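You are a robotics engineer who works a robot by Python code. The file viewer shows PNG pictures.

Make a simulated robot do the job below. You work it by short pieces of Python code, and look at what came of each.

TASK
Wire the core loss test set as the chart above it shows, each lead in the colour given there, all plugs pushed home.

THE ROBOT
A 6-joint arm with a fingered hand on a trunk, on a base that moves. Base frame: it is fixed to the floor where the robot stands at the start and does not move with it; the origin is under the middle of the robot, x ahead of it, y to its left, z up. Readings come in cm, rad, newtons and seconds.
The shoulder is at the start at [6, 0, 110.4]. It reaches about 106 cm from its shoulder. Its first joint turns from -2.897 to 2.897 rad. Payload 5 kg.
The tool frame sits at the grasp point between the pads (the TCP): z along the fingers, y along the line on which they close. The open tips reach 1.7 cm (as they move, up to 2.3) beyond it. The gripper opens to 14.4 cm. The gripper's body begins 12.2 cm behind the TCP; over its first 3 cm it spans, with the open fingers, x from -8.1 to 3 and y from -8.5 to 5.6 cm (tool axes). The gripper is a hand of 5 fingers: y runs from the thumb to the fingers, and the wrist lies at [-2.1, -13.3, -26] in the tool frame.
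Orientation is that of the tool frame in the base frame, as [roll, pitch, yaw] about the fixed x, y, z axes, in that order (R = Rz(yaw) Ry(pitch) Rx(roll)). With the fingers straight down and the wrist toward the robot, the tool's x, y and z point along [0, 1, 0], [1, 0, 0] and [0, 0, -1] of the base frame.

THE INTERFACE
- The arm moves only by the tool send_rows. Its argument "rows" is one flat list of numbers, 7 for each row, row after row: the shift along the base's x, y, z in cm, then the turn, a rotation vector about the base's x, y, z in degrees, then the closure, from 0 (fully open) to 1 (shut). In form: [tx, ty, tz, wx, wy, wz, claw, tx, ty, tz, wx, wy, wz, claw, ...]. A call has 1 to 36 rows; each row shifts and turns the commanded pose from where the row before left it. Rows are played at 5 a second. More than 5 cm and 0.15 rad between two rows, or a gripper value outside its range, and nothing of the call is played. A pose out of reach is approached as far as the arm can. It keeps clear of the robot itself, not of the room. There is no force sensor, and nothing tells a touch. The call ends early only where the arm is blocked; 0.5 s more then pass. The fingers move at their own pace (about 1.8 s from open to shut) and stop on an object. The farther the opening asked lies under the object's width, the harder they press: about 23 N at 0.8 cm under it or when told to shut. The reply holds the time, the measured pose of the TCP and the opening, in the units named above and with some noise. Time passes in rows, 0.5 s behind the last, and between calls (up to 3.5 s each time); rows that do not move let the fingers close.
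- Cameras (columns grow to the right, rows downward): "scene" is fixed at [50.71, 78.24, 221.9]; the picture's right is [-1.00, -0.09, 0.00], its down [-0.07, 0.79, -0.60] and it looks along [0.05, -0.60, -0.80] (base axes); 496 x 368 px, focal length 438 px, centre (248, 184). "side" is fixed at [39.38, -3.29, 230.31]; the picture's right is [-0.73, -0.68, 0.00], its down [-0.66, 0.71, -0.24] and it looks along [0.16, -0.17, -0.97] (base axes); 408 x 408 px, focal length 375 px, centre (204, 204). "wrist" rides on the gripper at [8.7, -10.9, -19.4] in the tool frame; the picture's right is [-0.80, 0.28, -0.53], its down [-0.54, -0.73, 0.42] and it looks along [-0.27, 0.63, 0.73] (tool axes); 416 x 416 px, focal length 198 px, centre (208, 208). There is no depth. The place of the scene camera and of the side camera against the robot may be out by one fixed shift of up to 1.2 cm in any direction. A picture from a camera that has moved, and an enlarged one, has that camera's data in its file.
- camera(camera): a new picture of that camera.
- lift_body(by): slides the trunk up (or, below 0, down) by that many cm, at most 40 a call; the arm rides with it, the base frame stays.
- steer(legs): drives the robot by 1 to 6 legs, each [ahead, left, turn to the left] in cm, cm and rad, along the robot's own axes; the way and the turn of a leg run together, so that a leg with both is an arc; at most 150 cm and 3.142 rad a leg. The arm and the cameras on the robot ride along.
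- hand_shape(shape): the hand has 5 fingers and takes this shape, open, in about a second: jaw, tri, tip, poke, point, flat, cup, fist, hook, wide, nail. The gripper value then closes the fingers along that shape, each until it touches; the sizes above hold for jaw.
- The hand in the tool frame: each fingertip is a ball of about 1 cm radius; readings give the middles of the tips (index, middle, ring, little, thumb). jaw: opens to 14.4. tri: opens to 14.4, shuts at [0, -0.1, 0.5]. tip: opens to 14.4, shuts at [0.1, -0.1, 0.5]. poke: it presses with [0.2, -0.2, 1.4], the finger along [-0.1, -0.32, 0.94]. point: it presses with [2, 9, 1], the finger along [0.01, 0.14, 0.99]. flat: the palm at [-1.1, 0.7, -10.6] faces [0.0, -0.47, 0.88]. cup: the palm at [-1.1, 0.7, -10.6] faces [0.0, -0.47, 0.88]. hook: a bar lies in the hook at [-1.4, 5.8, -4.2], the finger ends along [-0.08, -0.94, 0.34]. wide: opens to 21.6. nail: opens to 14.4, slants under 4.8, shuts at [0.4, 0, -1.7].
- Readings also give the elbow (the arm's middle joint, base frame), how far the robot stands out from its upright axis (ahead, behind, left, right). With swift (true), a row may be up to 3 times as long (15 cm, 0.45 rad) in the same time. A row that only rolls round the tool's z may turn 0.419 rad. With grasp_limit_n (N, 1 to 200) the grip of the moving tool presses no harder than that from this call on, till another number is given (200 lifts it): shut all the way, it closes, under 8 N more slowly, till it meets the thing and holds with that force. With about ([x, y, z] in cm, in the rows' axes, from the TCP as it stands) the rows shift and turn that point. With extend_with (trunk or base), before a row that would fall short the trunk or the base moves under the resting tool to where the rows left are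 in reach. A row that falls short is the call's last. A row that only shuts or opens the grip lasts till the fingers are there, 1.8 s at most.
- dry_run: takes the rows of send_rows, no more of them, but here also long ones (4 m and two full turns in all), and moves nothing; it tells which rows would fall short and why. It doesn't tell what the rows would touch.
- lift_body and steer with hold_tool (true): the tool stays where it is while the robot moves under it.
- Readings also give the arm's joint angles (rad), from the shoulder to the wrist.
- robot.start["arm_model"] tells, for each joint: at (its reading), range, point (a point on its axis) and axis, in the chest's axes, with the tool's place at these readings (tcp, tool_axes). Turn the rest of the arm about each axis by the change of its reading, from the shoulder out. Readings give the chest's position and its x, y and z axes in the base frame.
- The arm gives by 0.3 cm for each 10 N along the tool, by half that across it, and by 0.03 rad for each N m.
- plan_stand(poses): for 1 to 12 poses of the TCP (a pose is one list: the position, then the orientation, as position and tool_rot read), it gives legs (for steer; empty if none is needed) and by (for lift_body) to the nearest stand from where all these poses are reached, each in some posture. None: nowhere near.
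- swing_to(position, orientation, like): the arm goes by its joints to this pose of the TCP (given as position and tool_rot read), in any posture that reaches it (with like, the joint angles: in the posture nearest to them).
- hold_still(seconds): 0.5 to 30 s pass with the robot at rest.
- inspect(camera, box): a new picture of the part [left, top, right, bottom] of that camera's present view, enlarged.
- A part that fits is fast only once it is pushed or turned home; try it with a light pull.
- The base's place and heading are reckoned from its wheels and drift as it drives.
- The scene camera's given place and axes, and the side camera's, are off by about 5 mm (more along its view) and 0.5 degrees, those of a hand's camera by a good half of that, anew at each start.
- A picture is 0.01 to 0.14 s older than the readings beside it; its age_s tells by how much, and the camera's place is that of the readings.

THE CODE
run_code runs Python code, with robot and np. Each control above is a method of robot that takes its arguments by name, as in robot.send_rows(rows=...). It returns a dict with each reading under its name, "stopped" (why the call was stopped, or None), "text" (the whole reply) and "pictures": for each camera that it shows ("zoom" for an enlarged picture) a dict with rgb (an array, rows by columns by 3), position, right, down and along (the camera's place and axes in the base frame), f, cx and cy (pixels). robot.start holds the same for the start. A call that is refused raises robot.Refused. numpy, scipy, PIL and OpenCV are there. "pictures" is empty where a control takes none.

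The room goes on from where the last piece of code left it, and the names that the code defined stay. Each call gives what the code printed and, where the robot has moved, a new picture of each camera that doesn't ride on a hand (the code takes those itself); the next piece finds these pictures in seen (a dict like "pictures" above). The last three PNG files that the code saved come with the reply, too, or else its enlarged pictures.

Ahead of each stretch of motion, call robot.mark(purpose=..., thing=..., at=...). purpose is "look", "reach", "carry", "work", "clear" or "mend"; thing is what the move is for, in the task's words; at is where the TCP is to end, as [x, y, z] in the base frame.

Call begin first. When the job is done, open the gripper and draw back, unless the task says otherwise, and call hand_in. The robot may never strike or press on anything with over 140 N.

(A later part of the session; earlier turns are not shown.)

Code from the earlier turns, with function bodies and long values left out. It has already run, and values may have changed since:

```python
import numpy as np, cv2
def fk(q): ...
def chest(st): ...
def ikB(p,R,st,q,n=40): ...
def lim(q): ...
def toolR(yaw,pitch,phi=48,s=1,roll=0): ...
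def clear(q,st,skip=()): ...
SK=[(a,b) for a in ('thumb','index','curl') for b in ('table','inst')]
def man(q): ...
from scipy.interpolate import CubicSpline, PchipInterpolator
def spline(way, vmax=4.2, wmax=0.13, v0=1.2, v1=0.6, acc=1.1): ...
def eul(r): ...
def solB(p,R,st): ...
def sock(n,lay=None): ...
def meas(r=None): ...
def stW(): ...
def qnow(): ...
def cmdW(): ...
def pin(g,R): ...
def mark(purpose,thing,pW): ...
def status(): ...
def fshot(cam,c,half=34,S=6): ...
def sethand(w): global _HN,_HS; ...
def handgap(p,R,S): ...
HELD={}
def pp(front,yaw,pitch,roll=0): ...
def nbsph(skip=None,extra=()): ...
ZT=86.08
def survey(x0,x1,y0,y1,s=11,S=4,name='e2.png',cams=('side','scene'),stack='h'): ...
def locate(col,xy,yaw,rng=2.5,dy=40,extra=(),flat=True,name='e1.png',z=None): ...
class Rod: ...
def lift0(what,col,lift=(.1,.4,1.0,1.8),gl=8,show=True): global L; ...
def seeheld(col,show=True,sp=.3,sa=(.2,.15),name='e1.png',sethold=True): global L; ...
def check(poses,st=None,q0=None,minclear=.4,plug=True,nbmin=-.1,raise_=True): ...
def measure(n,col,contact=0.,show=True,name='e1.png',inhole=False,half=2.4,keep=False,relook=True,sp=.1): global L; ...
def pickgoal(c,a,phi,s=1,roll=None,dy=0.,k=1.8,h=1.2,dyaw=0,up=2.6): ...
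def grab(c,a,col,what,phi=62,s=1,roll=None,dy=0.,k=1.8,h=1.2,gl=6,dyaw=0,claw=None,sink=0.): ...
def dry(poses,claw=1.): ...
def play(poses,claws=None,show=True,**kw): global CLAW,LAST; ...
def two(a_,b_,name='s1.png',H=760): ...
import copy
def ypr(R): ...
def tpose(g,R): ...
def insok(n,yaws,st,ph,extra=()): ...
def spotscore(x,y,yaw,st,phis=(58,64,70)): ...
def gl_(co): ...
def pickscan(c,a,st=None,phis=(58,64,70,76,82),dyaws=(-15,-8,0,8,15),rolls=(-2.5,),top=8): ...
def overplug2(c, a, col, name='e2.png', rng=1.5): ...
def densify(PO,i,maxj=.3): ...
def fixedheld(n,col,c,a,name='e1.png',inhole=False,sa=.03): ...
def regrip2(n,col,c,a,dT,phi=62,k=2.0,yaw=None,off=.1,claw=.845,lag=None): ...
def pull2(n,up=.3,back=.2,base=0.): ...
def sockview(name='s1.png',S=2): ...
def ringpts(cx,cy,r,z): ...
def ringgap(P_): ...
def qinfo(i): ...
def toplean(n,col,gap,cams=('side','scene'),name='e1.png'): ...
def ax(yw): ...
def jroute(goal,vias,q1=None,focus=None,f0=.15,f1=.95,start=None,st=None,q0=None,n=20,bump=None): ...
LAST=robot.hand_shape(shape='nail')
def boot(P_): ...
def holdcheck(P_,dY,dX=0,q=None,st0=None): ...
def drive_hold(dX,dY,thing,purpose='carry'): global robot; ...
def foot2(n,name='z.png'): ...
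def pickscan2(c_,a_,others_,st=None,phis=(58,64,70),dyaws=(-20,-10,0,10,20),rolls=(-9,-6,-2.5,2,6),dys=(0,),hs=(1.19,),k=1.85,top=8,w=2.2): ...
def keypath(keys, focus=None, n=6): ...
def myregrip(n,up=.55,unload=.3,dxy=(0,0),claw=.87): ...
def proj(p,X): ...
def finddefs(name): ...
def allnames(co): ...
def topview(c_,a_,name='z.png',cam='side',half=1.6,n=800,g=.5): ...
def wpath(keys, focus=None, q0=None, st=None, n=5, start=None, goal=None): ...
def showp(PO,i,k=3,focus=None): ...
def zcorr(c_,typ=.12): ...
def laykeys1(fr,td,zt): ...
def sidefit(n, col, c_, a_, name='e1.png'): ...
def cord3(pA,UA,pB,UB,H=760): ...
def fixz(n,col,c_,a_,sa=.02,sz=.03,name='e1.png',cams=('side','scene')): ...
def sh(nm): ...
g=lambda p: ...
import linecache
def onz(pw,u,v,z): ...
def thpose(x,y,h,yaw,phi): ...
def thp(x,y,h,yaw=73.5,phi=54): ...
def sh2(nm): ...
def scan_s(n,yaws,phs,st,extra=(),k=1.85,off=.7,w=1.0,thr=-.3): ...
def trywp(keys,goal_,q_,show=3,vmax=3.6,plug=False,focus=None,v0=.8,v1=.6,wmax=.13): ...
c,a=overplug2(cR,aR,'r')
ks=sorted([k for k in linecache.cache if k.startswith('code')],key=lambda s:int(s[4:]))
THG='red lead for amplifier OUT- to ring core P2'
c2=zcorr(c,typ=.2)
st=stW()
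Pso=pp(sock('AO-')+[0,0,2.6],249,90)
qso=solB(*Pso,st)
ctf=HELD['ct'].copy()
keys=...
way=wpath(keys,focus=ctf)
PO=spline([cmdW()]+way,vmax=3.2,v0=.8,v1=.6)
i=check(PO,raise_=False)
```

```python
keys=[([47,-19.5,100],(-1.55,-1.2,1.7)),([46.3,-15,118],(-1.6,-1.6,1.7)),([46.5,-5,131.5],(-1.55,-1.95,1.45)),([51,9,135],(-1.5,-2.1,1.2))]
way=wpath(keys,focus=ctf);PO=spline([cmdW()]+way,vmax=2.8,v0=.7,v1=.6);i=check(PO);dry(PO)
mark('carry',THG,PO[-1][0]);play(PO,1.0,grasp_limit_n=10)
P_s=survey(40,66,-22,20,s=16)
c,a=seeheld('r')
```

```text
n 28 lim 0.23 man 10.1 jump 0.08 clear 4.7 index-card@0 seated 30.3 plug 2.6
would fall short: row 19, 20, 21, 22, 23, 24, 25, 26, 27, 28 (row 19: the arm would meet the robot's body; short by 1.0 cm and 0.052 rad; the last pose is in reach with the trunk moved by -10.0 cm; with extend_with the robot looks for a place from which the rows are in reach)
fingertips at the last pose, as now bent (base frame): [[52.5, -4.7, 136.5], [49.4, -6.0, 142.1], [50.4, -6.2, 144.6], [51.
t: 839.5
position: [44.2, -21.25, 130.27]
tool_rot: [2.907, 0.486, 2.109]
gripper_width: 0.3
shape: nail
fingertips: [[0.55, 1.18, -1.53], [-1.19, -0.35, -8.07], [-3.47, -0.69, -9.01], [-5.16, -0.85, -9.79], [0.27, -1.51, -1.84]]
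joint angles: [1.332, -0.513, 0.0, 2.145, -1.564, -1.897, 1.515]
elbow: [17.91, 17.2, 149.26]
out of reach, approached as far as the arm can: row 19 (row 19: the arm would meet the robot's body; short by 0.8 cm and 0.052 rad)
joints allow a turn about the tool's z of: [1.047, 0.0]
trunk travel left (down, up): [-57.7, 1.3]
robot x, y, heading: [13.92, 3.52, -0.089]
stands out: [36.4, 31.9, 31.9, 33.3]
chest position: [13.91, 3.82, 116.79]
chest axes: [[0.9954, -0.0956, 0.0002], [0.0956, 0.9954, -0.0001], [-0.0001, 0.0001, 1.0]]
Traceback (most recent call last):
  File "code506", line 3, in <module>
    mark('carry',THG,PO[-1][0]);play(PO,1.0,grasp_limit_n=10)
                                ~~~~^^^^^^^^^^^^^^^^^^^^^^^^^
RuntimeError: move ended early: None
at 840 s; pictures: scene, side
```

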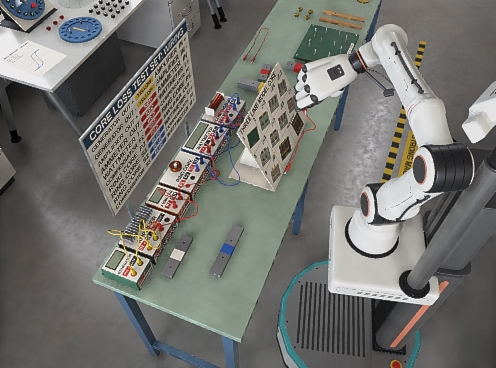

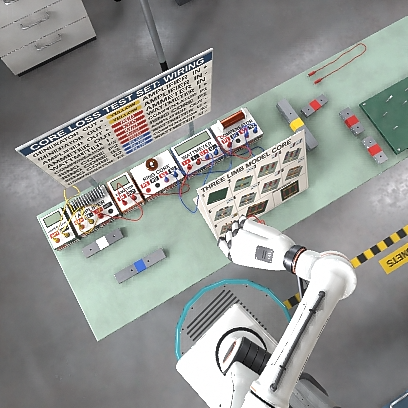

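```python
sh2('play')
status();print(cmdW()[0],meas()[0])
P_s=survey(40,66,-40,10,s=14)
def dry_ok(PO,claw=1.):
    r=dry(PO,claw)
    if not r['text'].startswith('every row is in reach'):raise RuntimeError('dry run failed')
```

```text
code197 def play(poses,claws=None,show=True,**kw):
    global LAST,CLAW
    if claws is None:claws=CLAW
    if np.isscalar(claws):claws=[claws]*len(poses)
    for i in range(0,len(poses),36):
        rows,p,R=mkrows(poses[i:i+36],claws[i:i+36])
        r=robot.send_rows(rows=[float(x) for x in rows.ravel()],**kw);LAST=r;LOG.append(r);CMD[0]=p;CMD[1]=R;CLAW=float(claws[i:i+36][-1])
        if r['stopped'] or 'out of reach' in r['text']:
            print(r['text']);CMD[0]=np.array(r['position'])+[0,0,.1];CMD[1]=eul(r['tool_rot']);raise RuntimeError('move ended early: %s'%r['stopped'])
    if show:status()
    return True
t 839.5 pinch [ 46.44  -7.74 131.54] err [ 0.   0.  -0.1] [0. 0. 0.] w 0.3 tips [0.55, 1.18, -1.53] [0.27, -1.51, -1.84] q [ 1.33 -0.51  2.15 -1.56 -1.9   1.51] z 116.79
[ 47.54  -8.1  130.37] [ 47.54  -8.1  130.27]
at 840 s; pictures: e2.png
```

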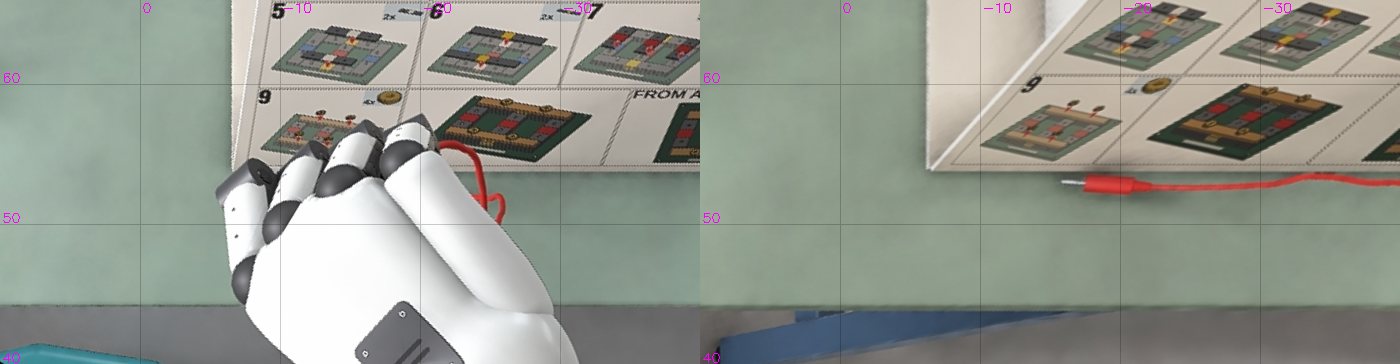

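```python
sethand(.6);q0=qnow()
for yw,pt in ((191,34),(200,30),(200,45),(215,35),(215,50),(230,45),(230,60),(245,60),(245,75)):
    P_=pp([51.5,9,137],yw,pt);q=ikB(*P_,st,np.array([.8,-.3,1.8,-1.4,-2.1,1.2]),80)
    if q is None or q[0] is None:print(yw,pt,'none');continue
    q=q[0];print(yw,pt,np.round(q,2),'lim %.2f man %.1f'%(lim(q),man(q)))
print(ypr(cmdW()[1]),q0)
```

```text
191 34 [ 0.51 -0.07  1.49 -1.48 -2.52  2.32] lim 0.35 man 7.6
200 30 [ 0.45  0.02  1.4  -1.26 -2.81  2.52] lim 0.05 man 4.2
200 45 [ 0.54 -0.13  1.56 -1.46 -2.48  2.04] lim 0.38 man 7.9
215 35 [ 0.42  0.02  1.41 -1.14 -2.98  2.44] lim -0.12 man 2.1
215 50 [ 0.54 -0.09  1.52 -1.25 -2.74  2.  ] lim 0.12 man 5.2
230 45 [ 0.44  0.03  1.38 -0.94 -3.12  2.31] lim -0.26 man 0.3
230 60 [ 0.57 -0.06  1.52 -0.66 -3.32  2.24] lim -0.46 man 2.4
245 60 [ 0.51  0.03  1.42 -0.9  -3.09  1.91] lim -0.22 man 0.7
245 75 [ 0.64 -0.    1.53 -0.74 -3.09  1.72] lim -0.23 man 0.7
(148, 61, -9) [ 1.33 -0.51  2.15 -1.56 -1.9   1.51]
at 840 s; pictures: none, as the robot has not moved
```

```python
Pe=pp([51.5,9.5,137],196,38);qe=ikB(*Pe,st,np.array([.52,-.1,1.5,-1.48,-2.5,2.2]),80)[0]
way=wpath([([47.3,-3,134.5],(-1.55,-2.15,1.8)),([49,3.5,136.7],(-1.5,-2.4,2.08))],focus=ctf,goal=(Pe,qe))
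PO=spline([cmdW()]+way,vmax=2.6,v0=.7,v1=.6);i=check(PO);showp(PO,i,2,ctf);dry_ok(PO)
mark('carry',THG,PO[-1][0]);play(PO,1.0,grasp_limit_n=10)
P_s=survey(40,66,-22,20,s=16)
c,a=seeheld('r')
```

```text
n 11 lim 0.34 man 7.6 jump 0.10 clear 28.6 index-card@0 seated 50.4 plug 28.5
[ 46.  -7. 131.] (150, 60, -8) [ 1.31 -0.5   2.1  -1.56 -1.94  1.56] 28.6 index-card
[ 47.  -4. 134.] (159, 55, -6) [ 1.15 -0.42  1.94 -1.55 -2.1   1.75] 30.4 index-card
[ 48.  -0. 136.] (170, 49, -3) [ 0.96 -0.32  1.78 -1.53 -2.26  1.93] 31.7 thumb-card
[ 49.   4. 137.] (182, 43, -1) [ 0.75 -0.22  1.65 -1.5  -2.41  2.09] 31.9 thumb-card
[ 51.   8. 137.] (192, 39, 0) [ 0.58 -0.13  1.56 -1.48 -2.49  2.19] 31.9 thumb-card
[ 52.   9. 137.] (196, 38, 0) [ 0.5  -0.09  1.51 -1.47 -2.52  2.22] 32.0 thumb-card
would fall short: row 1, 2, 3, 4, 5, 6, 7, 8, 9, 10, 11 (row 1: the arm would meet the robot's body; short by 1.1 cm and 0.052 rad; another posture of the arm reaches the last pose; with extend_with the robot looks for a place from which the rows are in reach)
fingertips at the last pose, as now bent (base frame): [[54.4, -4.4, 138.2], [55.4, -6.3, 144.8], [57.6, -6.8, 145.9], [59.2, -7.1, 146.8],
Traceback (most recent call last):
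  File "code509", line 3, in <module>
    PO=spline([cmdW()]+way,vmax=2.6,v0=.7,v1=.6);i=check(PO);showp(PO,i,2,ctf);dry_ok(PO)
                                                                               ~~~~~~^^^^
  File "code507", line 6, in dry_ok
    if not r['text'].startswith('every row is in reach'):raise RuntimeError('dry run failed')
                                                         ^^^^^^^^^^^^^^^^^^^^^^^^^^^^^^^^^^^^
RuntimeError: dry run failed
at 840 s; pictures: scene, side
```

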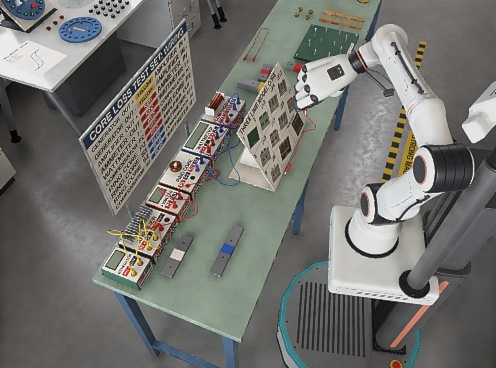

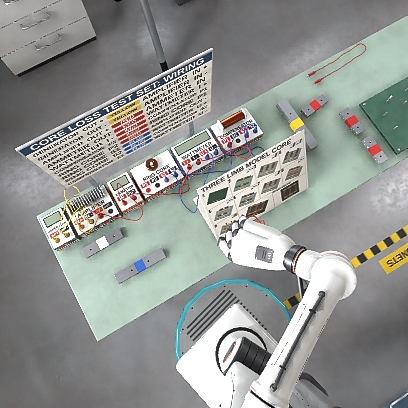

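```python
r=robot.dry_run(rows=[0,0,0,0,0,0,1]);print(r['text'][:500])
p_=np.array(LAST['position']);R_=eul(LAST['tool_rot']);print(p_+R_@np.array(LAST['fingertips'][0]),p_+R_@np.array(LAST['fingertips'][3]))
way=wpath([([47.3,-7.5,133.5],(-1.58,-2.05,1.85)),([48,-4,136],(-1.55,-2.25,2.1)),([49.3,3,137],(-1.5,-2.42,2.2))],focus=ctf,goal=(Pe,qe))
PO=spline([cmdW()]+way,vmax=2.6,v0=.7,v1=.6);i=check(PO);showp(PO,i,1,ctf);dry(PO)
```

```text
every row is in reach
fingertips at the last pose, as now bent (base frame): [[44.2, -19.7, 131.5], [41.0, -20.1, 137.7], [41.4, -21.8, 139.5], [41.8, -22.9, 140.9], [42.1, -21.4, 131.3]]
[ 44.21 -19.72 131.57] [ 41.64 -23.02 140.92]
n 12 lim 0.34 man 7.6 jump 0.17 clear 28.4 index-card@0 seated 50.2 plug 28.4
[ 47.  -8. 131.] (147, 58, -9) [ 1.31 -0.48  2.09 -1.57 -1.94  1.6 ] 28.4 index-card
[ 47.  -8. 133.] (148, 52, -9) [ 1.26 -0.4   1.97 -1.58 -2.    1.76] 29.1 index-card
[ 48.  -7. 134.] (149, 46, -7) [ 1.19 -0.32  1.84 -1.58 -2.1   1.93] 30.0 index-card
[ 48.  -5. 136.] (154, 43, -6) [ 1.1  -0.27  1.76 -1.56 -2.2   2.06] 30.7 index-card
[ 48.  -3. 136.] (160, 41, -4) [ 1.   -0.24  1.7  -1.54 -2.28  2.12] 31.3 index-card
[ 49.  -1. 137.] (167, 40, -3) [ 0.91 -0.22  1.67 -1.53 -2.34  2.16] 31.8 thumb-card
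[ 49.   1. 137.] (173, 39, -2) [ 0.83 -0.2   1.64 -1.51 -2.39  2.19] 32.0 thumb-card
[ 49.   4. 137.] (179, 39, -1) [ 0.74 -0.18  1.61 -1.5  -2.43  2.2 ] 31.9 thumb-card
[ 50.   6. 137.] (186, 38, -1) [ 0.65 -0.15  1.58 -1.48 -2.47  2.21] 31.8 thumb-card
[ 51.   8. 137.] (191, 38, 0) [ 0.58 -0.12  1.55 -1.48 -2.49  2.22] 31.8 thumb-card
[ 51.   9. 137.] (194, 38, 0) [ 0.53 -0.1   1.52 -1.47 -2.51  2.22] 31.9 thumb-card
[ 52.  10. 137.] (196, 38, 0) [ 0.5  -0.09  1.51 -1.47 -2.52  2.22] 32.0 thumb-card
would fall short: row 1, 2, 3, 4, 5, 6, 7, 8, 9, 10, 11, 12 (row 1: the arm would meet the robot's body; short by 0.9 cm and 0.052 rad; another posture of the arm reaches the last pose; with extend_with the robot looks for a place from which the rows are in reach)
fingertips at the last pose, as now bent (base frame): [[54.4, -4.4, 138.2], [55.4, -6.3, 144.8], [57.6, -6.8, 145.9], [59.2, -7.1, 146
at 840 s; pictures: scene, side
```

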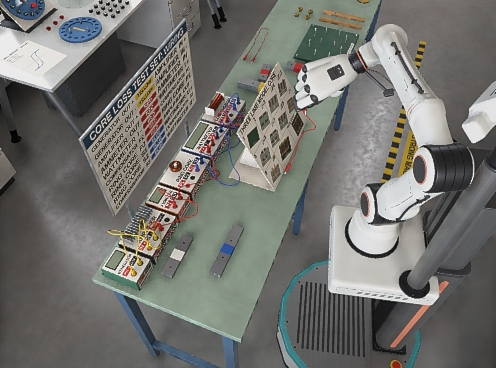

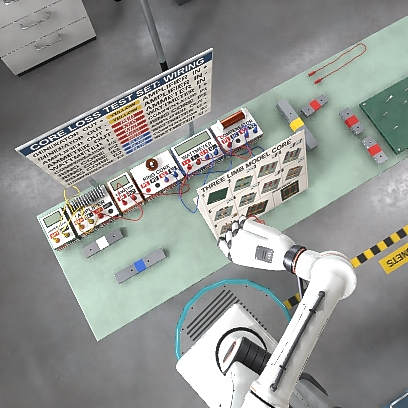

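```python
cc,Cc=chest(st);q0=ikB(*cmdW(),st,qnow())[0]
def qpose(q):
    p,Rm=fk(np.asarray(q,float))[:2];return (cc+Cc@p,Cc@Rm)
def qpath(qs,n=8):
    Q_=np.array([q0]+list(qs),float);s=np.r_[0,np.cumsum(np.linalg.norm(np.diff(Q_,axis=0),axis=1))];cv=PchipInterpolator(s,Q_)
    return [qpose(v) for v in cv(np.linspace(0,s[-1],n*len(Q_))[1:])]
for qs in ([[1.335,-.40,2.02,-1.57,-2.08,1.62],[1.25,-.28,1.84,-1.57,-2.25,1.85],[.9,-.19,1.65,-1.52,-2.38,2.12],qe],):
    way=qpath(qs);PO=spline([cmdW()]+way,vmax=2.6,v0=.7,v1=.6);i=check(PO);showp(PO,i,1,ctf);dry(PO)
```

```text
n 14 lim 0.34 man 7.6 jump 0.15 clear 28.3 index-card@0 seated 50.1 plug 28.4
[ 46.  -8. 130.] (149, 59, -8) [ 1.34 -0.48  2.11 -1.56 -1.97  1.54] 28.3 index-card
[ 44.  -9. 130.] (152, 55, -6) [ 1.34 -0.4   2.02 -1.57 -2.08  1.62] 29.2 index-card
[ 44. -10. 131.] (155, 49, -5) [ 1.29 -0.32  1.9  -1.57 -2.2   1.77] 30.3 index-card
[ 45.  -9. 133.] (158, 44, -3) [ 1.2  -0.26  1.79 -1.56 -2.29  1.92] 30.7 index-card
[ 46.  -7. 134.] (161, 43, -3) [ 1.12 -0.24  1.75 -1.55 -2.32  1.99] 30.6 index-card
[ 47.  -5. 135.] (164, 41, -3) [ 1.05 -0.22  1.71 -1.54 -2.34  2.05] 30.6 index-card
[ 48.  -3. 135.] (167, 41, -3) [ 0.97 -0.21  1.68 -1.53 -2.36  2.09] 30.8 index-card
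[ 49.  -1. 136.] (172, 40, -2) [ 0.89 -0.19  1.64 -1.52 -2.39  2.13] 30.9 thumb-card
[ 50.   1. 136.] (176, 39, -2) [ 0.81 -0.17  1.61 -1.5  -2.42  2.16] 31.1 thumb-card
[ 50.   3. 137.] (181, 39, -1) [ 0.72 -0.15  1.58 -1.49 -2.44  2.18] 31.0 thumb-card
[ 51.   5. 137.] (187, 38, -1) [ 0.64 -0.13  1.55 -1.48 -2.47  2.2 ] 31.2 thumb-card
[ 51.   7. 137.] (191, 38, 0) [ 0.58 -0.11  1.53 -1.48 -2.49  2.21] 31.5 thumb-card
[ 51.   9. 137.] (194, 38, 0) [ 0.53 -0.1   1.52 -1.47 -2.51  2.22] 31.8 thumb-card
[ 51.   9. 137.] (196, 38, 0) [ 0.5  -0.09  1.51 -1.47 -2.52  2.22] 32.0 thumb-card
every row is in reach
fingertips at the last pose, as now bent (base frame): [[54.4, -4.4, 138.2], [55.4, -6.2, 144.8], [57.6, -6.8, 145.9], [59.2, -7.1, 146.8], [54.3, -7.1, 138.4]]
at 840 s; pictures: scene, side
```

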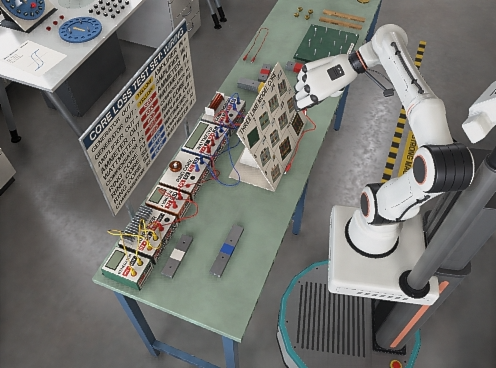

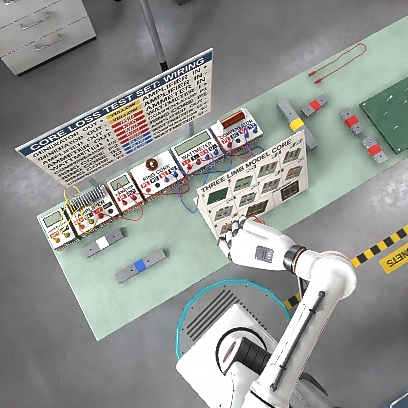

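```python
way=qpath([[1.335,-.42,2.01,-1.57,-2.0,1.66],[1.24,-.30,1.83,-1.57,-2.18,1.92],[.9,-.19,1.65,-1.52,-2.37,2.13],qe]);PO=spline([cmdW()]+way,vmax=2.6,v0=.7,v1=.6);i=check(PO);showp(PO,i,2,ctf);dry_ok(PO)
mark('carry',THG,PO[-1][0]);play(PO,1.0,grasp_limit_n=10)
P_s=survey(40,66,-22,20,s=16)
c,a=seeheld('r')
```

```text
n 13 lim 0.34 man 7.6 jump 0.16 clear 28.6 index-card@0 seated 50.4 plug 28.6
[ 46.  -8. 131.] (147, 59, -8) [ 1.34 -0.47  2.09 -1.56 -1.95  1.58] 28.6 index-card
[ 45.  -9. 133.] (149, 47, -6) [ 1.27 -0.32  1.86 -1.57 -2.15  1.88] 30.5 index-card
[ 47.  -6. 135.] (159, 42, -4) [ 1.08 -0.24  1.73 -1.55 -2.29  2.05] 30.7 index-card
[ 49.  -1. 136.] (170, 40, -3) [ 0.91 -0.19  1.65 -1.52 -2.37  2.13] 30.9 thumb-card
[ 50.   3. 137.] (181, 39, -1) [ 0.73 -0.14  1.58 -1.49 -2.44  2.18] 30.9 thumb-card
[ 51.   7. 137.] (191, 38, 0) [ 0.58 -0.11  1.53 -1.48 -2.5   2.21] 31.4 thumb-card
[ 51.   9. 137.] (196, 38, 0) [ 0.5  -0.09  1.51 -1.47 -2.52  2.22] 32.0 thumb-card
every row is in reach
fingertips at the last pose, as now bent (base frame): [[54.4, -4.4, 138.2], [55.4, -6.2, 144.8], [57.6, -6.8, 145.9], [59.2, -7.1, 146.8], [54.3, -7.1, 138.4]]
t 843.0 pinch [ 52.2   10.04 138.31] err [-0.04  0.13 -0.15] [-0.36  0.4   0.08] w 0.25 tips [0.45, 1.07, -1.43] [0.22, -1.44, -1.86] q [ 0.5  -0.09  1.51 -1.46 -2.53  2.23] z 116.8
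plug c [ 51.2    9.56 137.  ] yaw -163.4 pitch 27.3 n [52, 3, 5] inl 54 tip sd [0.06 0.05 0.08] ang sd [0.94 1.76]
in hand: front [ 1.44 -0.27 -0.43] phi 67.5 side -4.0 grip at -1.49 offset [-0.29 -0.12  0.68]
at 844 s; pictures: scene, side, e2.png, e1.png
```

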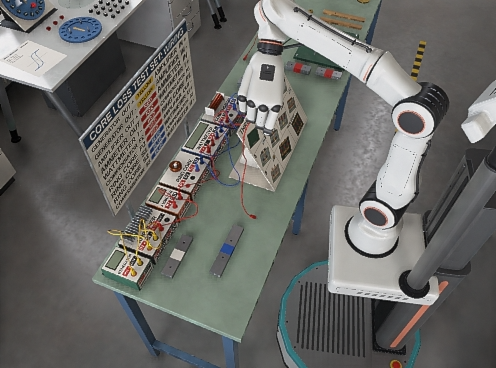

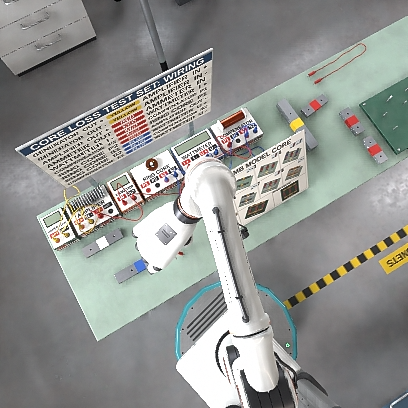

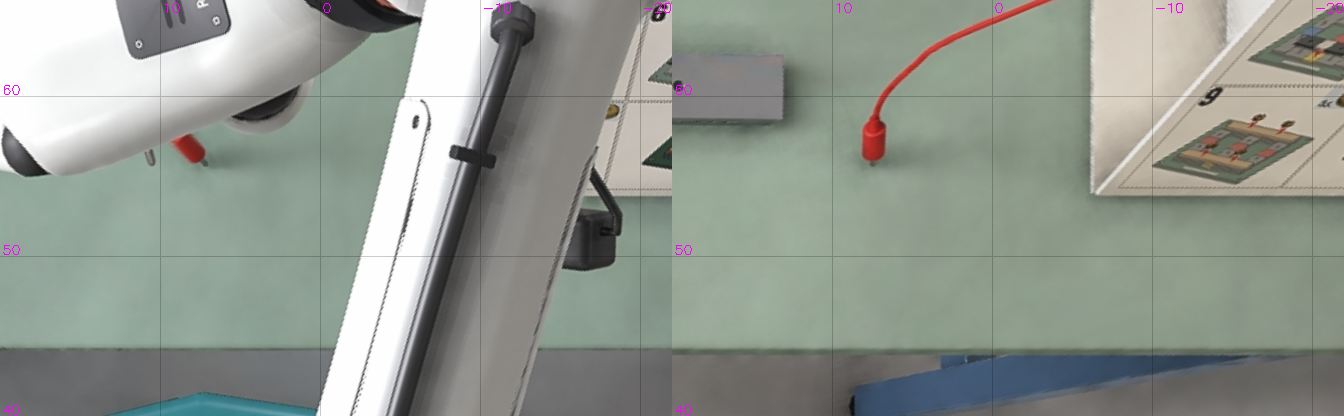

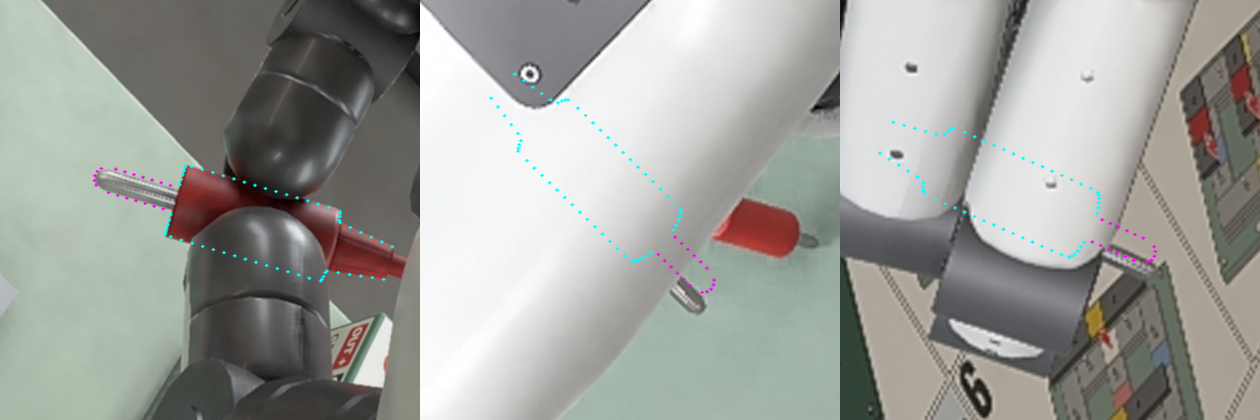

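```python
H0=copy.deepcopy(HELD);sethand(2.2)
for d in (0,):
    for yw in (170,180,190,200,210,220,230,240,250):
        x,y=np.array([55.7,7.3])-1.4*np.array([np.cos(np.radians(yw)),np.sin(np.radians(yw))])
        a_=np.array([np.cos(np.radians(yw)),np.sin(np.radians(yw)),0]);c_=np.array([x,y,ZT+.6]);o=[]
        for ph in (56,62,68):
            _,g_,R=pickgoal(c_,a_,ph,1,-2.5,0.,1.85,1.2,0);P_=pin(g_,R);q=solB(*P_,st)
            o.append('none' if q is None else '%.1f %s-%s l%.2f q4 %.1f'%(*clear(q,st,SK),lim(q),q[3]))
        print(yw,o)
HELD.update(H0);sethand(.6)
```

```text
170 ['-5.2 fore-card l0.83 q4 -2.0', '-5.3 fore-card l0.81 q4 -2.1', '-6.0 fore-card l0.78 q4 -2.1']
180 ['-4.4 fore-card l0.79 q4 -2.1', '-4.4 fore-card l0.77 q4 -2.1', '-4.9 fore-card l0.75 q4 -2.1']
190 ['-0.9 fore-card l0.75 q4 -2.1', '-1.5 fore-card l0.72 q4 -2.1', '-2.2 fore-card l0.71 q4 -2.2']
200 ['0.0 curl-bl l0.70 q4 -2.2', '0.1 index-bl l0.67 q4 -2.2', '0.2 index-bl l0.66 q4 -2.2']
210 ['-0.1 curl-bl l0.65 q4 -2.2', '0.4 curl-bl l0.62 q4 -2.2', '0.9 index-bl l0.60 q4 -2.3']
220 ['-0.3 curl-bl l0.58 q4 -2.3', '0.3 curl-bl l0.56 q4 -2.3', '0.8 curl-bl l0.54 q4 -2.3']
230 ['-0.4 curl-bl l0.50 q4 -2.4', '0.2 curl-bl l0.48 q4 -2.4', '0.7 curl-bl l0.48 q4 -2.4']
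240 ['-0.4 curl-bl l0.41 q4 -2.5', '0.2 curl-bl l0.40 q4 -2.5', '0.8 curl-bl l0.40 q4 -2.5']
250 ['-0.4 curl-bl l0.30 q4 -2.6', '0.2 curl-bl l0.30 q4 -2.6', '0.8 curl-bl l0.31 q4 -2.6']
at 844 s; pictures: none, as the robot has not moved
```

```python
import time
t0=time.time();sethand(2.2)
for yw in (195,215,235):
    print('yaw',yw);a_=np.array([np.cos(np.radians(yw)),np.sin(np.radians(yw)),0]);q=np.array([.5,.7,1.6,-2.2,-1.3,1.5])
    for x in (48,51,54,57,60,64,68):
        o=[]
        for y in (0,2.5,5,7.5,10):
            c_=np.array([x,y,ZT+.6]);_,g_,R=pickgoal(c_,a_,62,1,-2.5,0.,1.85,1.2,0);P_=pin(g_,R);qq=solB(*P_,st)
            if qq is None:o.append('   none     ');continue
            cl=clear(qq,st,SK);o.append('%5.1f %-10s'%(min(cl[0],lim(qq)*10),cl[1]+'-'+cl[2]))
        print(x,' '.join(o))
sethand(.6);print(time.time()-t0)
```

```text
yaw 195
48  -5.7 fore-card   -5.7 fore-card   -3.2 fore-card   -0.7 fore-card    1.1 curl-bl   
51  -5.4 wrist-card  -5.1 fore-card   -3.2 fore-card   -0.7 fore-card    0.6 curl-bl   
54  -4.4 fore-card   -4.4 fore-card   -2.7 fore-card   -0.4 fore-card    0.4 curl-bl   
57  -4.1 fore-card   -3.9 fore-card   -2.2 fore-card   -0.0 fore-card   -0.8 index-bl  
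60  -3.6 fore-card   -3.1 fore-card   -2.3 cam-card     0.1 index-bl    -1.0 index-bl  
64  -2.7 fore-card   -2.1 cam-card    -2.0 cam-card     0.2 cam-card     1.5 index-bl  
68  -3.0 fore-card   -1.8 fore-card   -0.6 palm-inst   -0.6 palm-inst   -0.6 palm-inst 
yaw 215
48  -1.2 fore-card    1.3 fore-card    3.2 curl-bl      2.0 curl-bl      1.9 curl-bl   
51  -1.0 fore-card    1.4 fore-card    1.1 curl-bl      0.5 curl-bl      0.5 curl-bl   
54  -0.7 fore-card   -0.2 cam-card     0.8 curl-bl      0.4 curl-bl      0.2 curl-bl   
57  -2.8 cam-card    -2.1 cam-card     0.4 cam-card     0.4 curl-bl      0.3 index-bl  
60  -2.6 cam-card    -2.1 cam-card     0.4 cam-card     0.1 index-bl    -1.0 index-bl  
64   1.1 fore-card    1.4 cam-card     2.0 index-bl     0.3 index-bl    -0.2 index-bl  
68   0.8 palm-inst    0.8 palm-inst    0.8 palm-inst    0.8 palm-inst    0.8 palm-inst 
yaw 235
48   2.3 cam-card     2.7 cam-card     3.0 curl-bl      3.4 curl-bl      3.7 curl-bl   
51   0.7 cam-card     2.5 cam-card     1.5 curl-bl      1.2 curl-bl      1.2 curl-bl   
54  -0.8 cam-card     1.5 curl-bl      0.6 curl-bl      0.2 curl-bl      0.2 curl-bl   
57  -0.8 cam-card     1.2 curl-bl      0.6 curl-bl      0.2 curl-bl      0.2 curl-bl   
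60   0.3 cam-card     1.4 curl-bl      0.6 curl-bl      0.4 curl-bl     -0.9 index-bl  
64   3.9 cam-card     3.2 curl-bl      2.0 curl-bl      0.5 index-bl    -0.9 index-bl  
68   2.5 palm-inst    2.5 palm-inst    2.5 palm-inst    2.2 index-bl     2.1 index-bl  
6.3218841552734375
at 844 s; pictures: none, as the robot has not moved
```

```python
so=sock('AO-');sethand(.6)
for ph in (50,53,56):
  for yw in (240,243,246,249):
    o=[]
    for hh in (5.0,2.6,2.0):
        P_=pin(so+[.2,.3,hh],toolR(yw,90,ph));q=ikB(*P_,st,qso)[0];gg=handgap(*P_,nbsph());m=min(gg,key=gg.get)
        o.append('%.1f %s-%s nb %.1f %s'%(*clear(q,st,SK),gg[m],m))
    print(ph,yw,o,'man %.1f'%man(q))
```

```text
50 240 ['3.0 thumb-fins nb 2.1 index', '1.7 thumb-fins nb 1.5 index', '1.6 thumb-fins nb 1.3 cam'] man 7.0
50 243 ['2.8 thumb-fins nb 2.2 index', '1.4 thumb-fins nb 1.6 index', '1.3 thumb-fins nb 1.6 index'] man 6.4
50 246 ['2.3 fore-chart nb 2.3 index', '1.2 thumb-fins nb 1.7 index', '1.1 thumb-fins nb 1.7 index'] man 5.7
50 249 ['1.2 fore-chart nb 2.3 index', '1.1 thumb-fins nb 1.7 index', '0.9 thumb-fins nb 1.8 index'] man 4.9
53 240 ['3.0 thumb-fins nb 2.1 index', '1.7 thumb-fins nb 0.8 cam', '1.6 thumb-fins nb 0.3 cam'] man 7.2
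53 243 ['2.8 thumb-fins nb 2.2 index', '1.5 thumb-fins nb 1.1 cam', '1.4 thumb-fins nb 0.6 cam'] man 6.6
53 246 ['2.6 fore-chart nb 2.3 index', '1.3 thumb-fins nb 1.7 index', '1.2 thumb-fins nb 1.3 cam'] man 5.9
53 249 ['1.5 fore-chart nb 2.3 index', '1.1 thumb-fins nb 1.7 index', '1.0 thumb-fins nb 1.8 index'] man 5.1
56 240 ['2.9 thumb-fins nb 2.1 cam', '1.7 thumb-fins nb -0.2 cam', '1.6 thumb-fins nb -0.8 cam'] man 7.3
56 243 ['2.8 thumb-fins nb 2.2 index', '1.5 thumb-fins nb 0.1 cam', '1.4 thumb-fins nb -0.4 cam'] man 6.7
56 246 ['2.7 thumb-fins nb 2.3 index', '1.3 thumb-fins nb 0.9 cam', '1.2 thumb-fins nb 0.5 cam'] man 6.0
56 249 ['1.8 fore-chart nb 2.3 index', '1.1 thumb-fins nb 1.7 index', '1.0 thumb-fins nb 1.6 cam'] man 5.2
at 844 s; pictures: none, as the robot has not moved
```

```python
Pg=pin(so+[.0,.0,5.0],toolR(244,90,52));qg=ikB(*Pg,st,qso)[0];print(np.round(qg,2))
keys=[([56,5.2,139.7],(-1.45,-2.5,2.2)),([60.3,.8,139.3],(-1.42,-2.5,2.15)),([63.5,4.8,134],(-1.45,-2.45,1.95)),([69,11,125],(-1.5,-2.35,1.5)),([77,18.5,112],(-1.53,-2.15,.85)),([82.3,22.5,102],(-1.53,-2.03,.5))]
PO,i=trywp(keys,Pg,qg,show=2,vmax=2.6,plug=True,v0=.6,v1=.5)
dry_ok(PO)
```

```text
[ 0.31  1.08  0.98 -1.54 -2.    0.48]
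n 28 lim 0.35 man 6.4 jump 0.10 clear 3.0 thumb-fins@27 seated 2.5 plug 2.0
[ 53.   9. 139.] (195, 28, 0) [ 0.53 -0.08  1.49 -1.46 -2.52  2.22] 31.7 thumb-card
[ 56.   6. 140.] (191, 30, 0) [ 0.61 -0.01  1.4  -1.45 -2.5   2.2 ] 30.4 thumb-card
[ 59.   2. 140.] (188, 32, -1) [ 0.68  0.09  1.3  -1.43 -2.5   2.17] 28.3 thumb-card
[ 62.   2. 137.] (194, 34, -2) [ 0.64  0.18  1.26 -1.43 -2.48  2.06] 25.0 thumb-card
[ 64.   5. 133.] (202, 35, -4) [ 0.58  0.24  1.29 -1.45 -2.44  1.92] 21.6 thumb-card
[ 66.   8. 130.] (211, 39, -5) [ 0.52  0.31  1.3  -1.48 -2.4   1.74] 19.1 thumb-card
[ 68.  10. 126.] (220, 44, -5) [ 0.47  0.39  1.29 -1.5  -2.36  1.54] 17.8 thumb-card
[ 71.  13. 122.] (227, 49, -5) [ 0.43  0.47  1.28 -1.51 -2.31  1.35] 15.8 fore-chart
[ 73.  15. 118.] (233, 55, -4) [ 0.4   0.56  1.26 -1.52 -2.24  1.14] 12.5 fore-chart
[ 76.  17. 114.] (238, 61, -2) [ 0.38  0.66  1.23 -1.53 -2.18  0.95] 9.3 cam-card
[ 78.  19. 110.] (241, 67, 0) [ 0.36  0.76  1.19 -1.53 -2.12  0.76] 8.1 fore-chart
[ 81.  21. 106.] (245, 72, 4) [ 0.34  0.87  1.12 -1.53 -2.07  0.58] 6.2 fore-chart
[ 82.  23. 101.] (245, 74, 5) [ 0.32  0.99  1.05 -1.53 -2.03  0.5 ] 4.5 fore-chart
[83. 23. 98.] (245, 74, 4) [ 0.31  1.07  0.99 -1.54 -2.    0.49] 3.6 fore-chart
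every row is in reach
fingertips at the last pose, as now bent (base frame): [[87.3, -2.1, 96.8], [85.5, -6.1, 102.1], [86.2, -5.8, 104.7], [86.5, -5.6, 106.5], [89.2, -4.1, 97.1]]
at 844 s; pictures: scene, side
```

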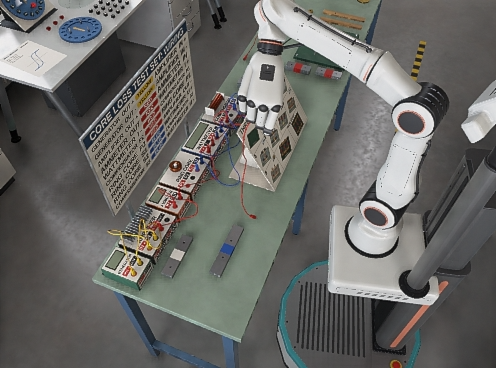

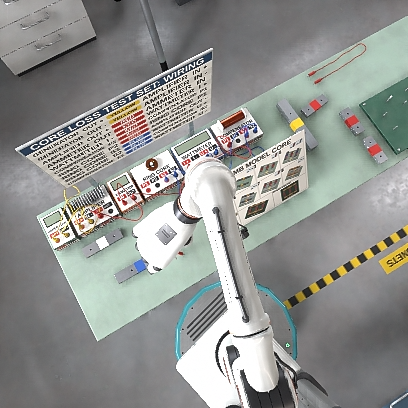

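```python
mark('carry',THG,PO[-1][0]);play(PO[:14],1.0,grasp_limit_n=10);PO_rest=PO[14:]
P_s=survey(52,80,-10,22,s=20)
```

```text
t 847.7 pinch [ 69.74  11.91 123.52] err [ 0.06  0.21 -0.4 ] [-0.43  0.17  0.07] w 0.28 tips [0.45, 1.07, -1.43] [0.22, -1.44, -1.86] q [ 0.44  0.43  1.29 -1.52 -2.32  1.44] z 116.65
at 849 s; pictures: scene, side, e2.png
```

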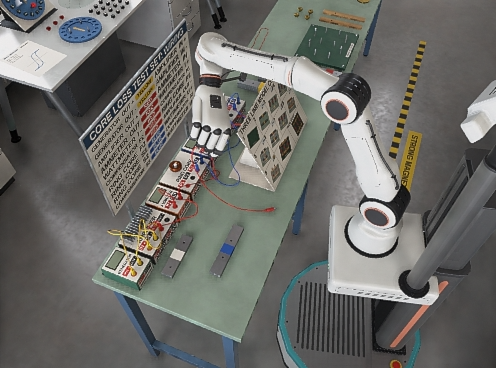

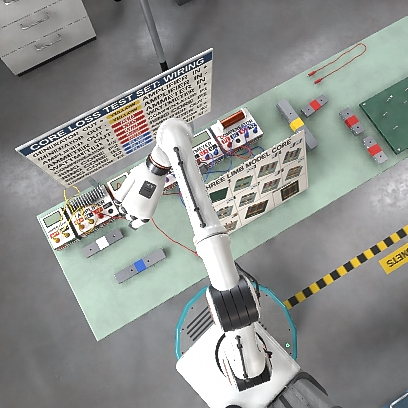

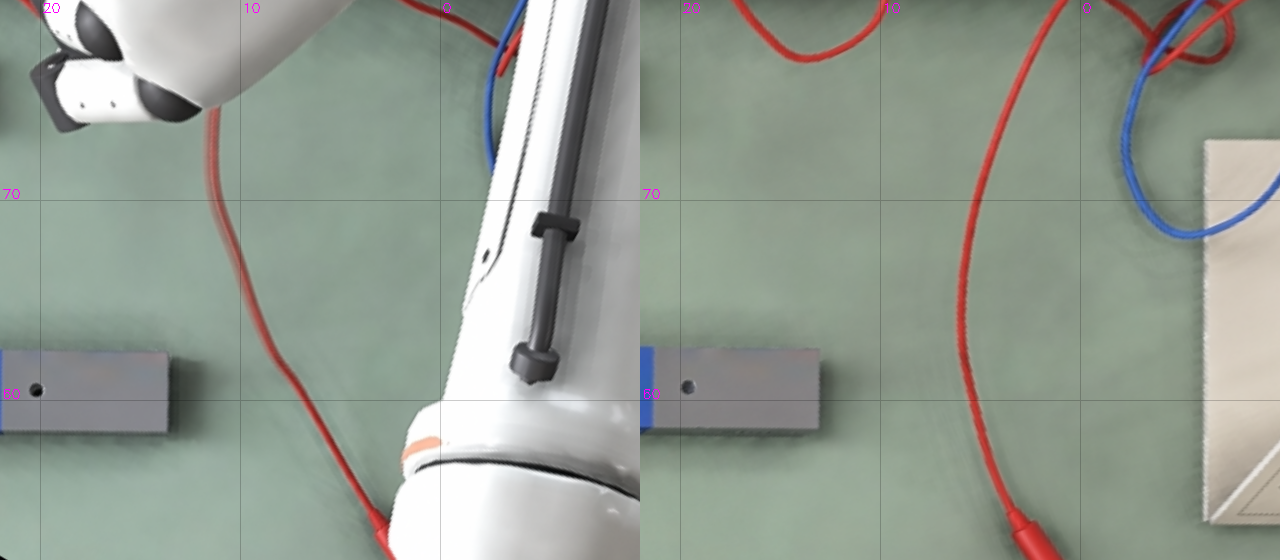

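```python
H0=copy.deepcopy(HELD)
cF,aF=locate('r',np.array([51.,1.2]),212,rng=2.5,name='e1.png')
for d in (0,2,4):
    print(d,cF+d*aF);o=pickscan2(cF+d*aF,aF,[],phis=(56,62,68),dyaws=(0,10,18),rolls=(-8,-2.5,4),top=4)
HELD.update(H0);sethand(.6)
```

```text
plug c [51.39  1.34 86.68] yaw -145.7 pitch 0.1 n [0, 77] inl 77 tip sd [0.02 0.03 0.03] ang sd [0.55 0.56]
0 [51.39  1.34 86.68]
(0.86, 62, 0, 4, 0, 1.19, '1.9 fore-card', 'nb 9.00 -', 'lim 0.37 man 11', array([ 0.36,  0.77,  1.75, -2.5 , -1.6 ,  1.41]))
(0.86, 68, 10, -2.5, 0, 1.19, '1.8 fore-card', 'nb 9.00 -', 'lim 0.39 man 11', array([ 0.36,  0.77,  1.74, -2.48, -1.67,  1.2 ]))
(0.83, 56, 0, 4, 0, 1.19, '2.8 cam-card', 'nb 9.00 -', 'lim 0.38 man 11', array([ 0.33,  0.83,  1.68, -2.49, -1.7 ,  1.53]))
(np.float64(0.76), 68, 18, -2.5, 0, 1.19, '1.0 cam-card', 'nb 9.00 -', 'lim 0.32 man 11', array([ 0.31,  0.77,  1.74, -2.54, -1.67,  1.15]))
2 [49.74  0.21 86.68]
(0.87, 62, 10, -2.5, 0, 1.19, '2.2 cam-card', 'nb 9.00 -', 'lim 0.35 man 11', array([ 0.35,  0.8 ,  1.74, -2.51, -1.71,  1.3 ]))
(0.83, 56, 0, 4, 0, 1.19, '1.8 fore-card', 'nb 9.00 -', 'lim 0.34 man 11', array([ 0.36,  0.8 ,  1.73, -2.52, -1.67,  1.5 ]))
(0.77, 62, 18, -2.5, 0, 1.19, '1.4 cam-card', 'nb 9.00 -', 'lim 0.28 man 11', array([ 0.3 ,  0.79,  1.75, -2.58, -1.71,  1.24]))
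(0.76, 68, 18, -2.5, 0, 1.19, '2.4 cam-card', 'nb 9.00 -', 'lim 0.29 man 12', array([ 0.34,  0.74,  1.8 , -2.57, -1.64,  1.12]))
4 [48.09 -0.92 86.67]
(np.float64(0.87), 62, 10, -2.5, 0, 1.19, '1.0 fore-card', 'nb 9.00 -', 'lim 0.31 man 12', array([ 0.38,  0.77,  1.79, -2.55, -1.68,  1.27]))
(0.84, 56, 10, -2.5, 0, 1.19, '2.2 cam-card', 'nb 9.00 -', 'lim 0.31 man 11', array([ 0.34,  0.83,  1.74, -2.55, -1.76,  1.39]))
(0.77, 62, 18, -2.5, 0, 1.19, '2.6 thumb-card', 'nb 9.00 -', 'lim 0.25 man 12', array([ 0.32,  0.77,  1.81, -2.62, -1.67,  1.21]))
(0.76, 68, 18, -2.5, 0, 1.19, '2.0 fore-card', 'nb 9.00 -', 'lim 0.26 man 12', array([ 0.36,  0.72,  1.86, -2.6 , -1.6 ,  1.09]))
at 849 s; pictures: e1.png
```

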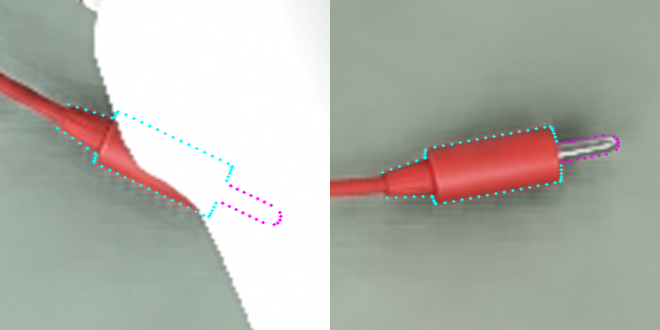

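```python
sethand(.6)
keys=[([77.5,19,113.5],(-1.53,-2.15,.85)),([82.5,22.7,103],(-1.53,-2.03,.5))]
PO,i=trywp(keys,Pg,qg,show=0,vmax=2.6,plug=True,v0=.7,v1=.5);assert i['clear'][0]>2;dry_ok(PO)
mark('carry',THG,PO[-1][0]);play(PO,1.0,grasp_limit_n=10)
r_=measure('AO-','r',half=3.5)
ps=fshot('side',so+[-8,-4,1],half=90,S=4);pS=fshot('scene',so+[-8,-4,1],half=90,S=4);two(g(ps),g(pS),'s1.png',900)
```

```text
n 15 lim 0.54 man 6.4 jump 0.11 clear 3.0 thumb-fins@14 seated 2.5 plug 2.0
every row is in reach
fingertips at the last pose, as now bent (base frame): [[87.3, -2.3, 96.8], [85.5, -6.1, 102.3], [86.2, -5.8, 104.7], [86.6, -5.7, 106.4], [89.2, -4.1, 97.1]]
t 853.2 pinch [83.35 23.03 96.98] err [ 0.03 -0.09 -0.15] [-0.47 -0.23 -0.18] w 0.39 tips [0.53, 1.1, -1.56] [0.43, -1.48, -1.83] q [ 0.31  1.07  1.   -1.55 -1.98  0.47] z 116.78
no sockets seen
n [47, 0, 40] inl 83 dw [-0.1   0.49 -0.2 ] | in hand [ 1.42 -0.21 -0.3 ] phi 67.4 side -2.2 moved tip [-0.02  0.1   0.14] | tip-sock [0.13 0.45 1.76] sd [0.04 0.05] gap 3.11 lean [ 4.74 14.66]
at 853 s; pictures: scene, side, e1.png, s1.png
```

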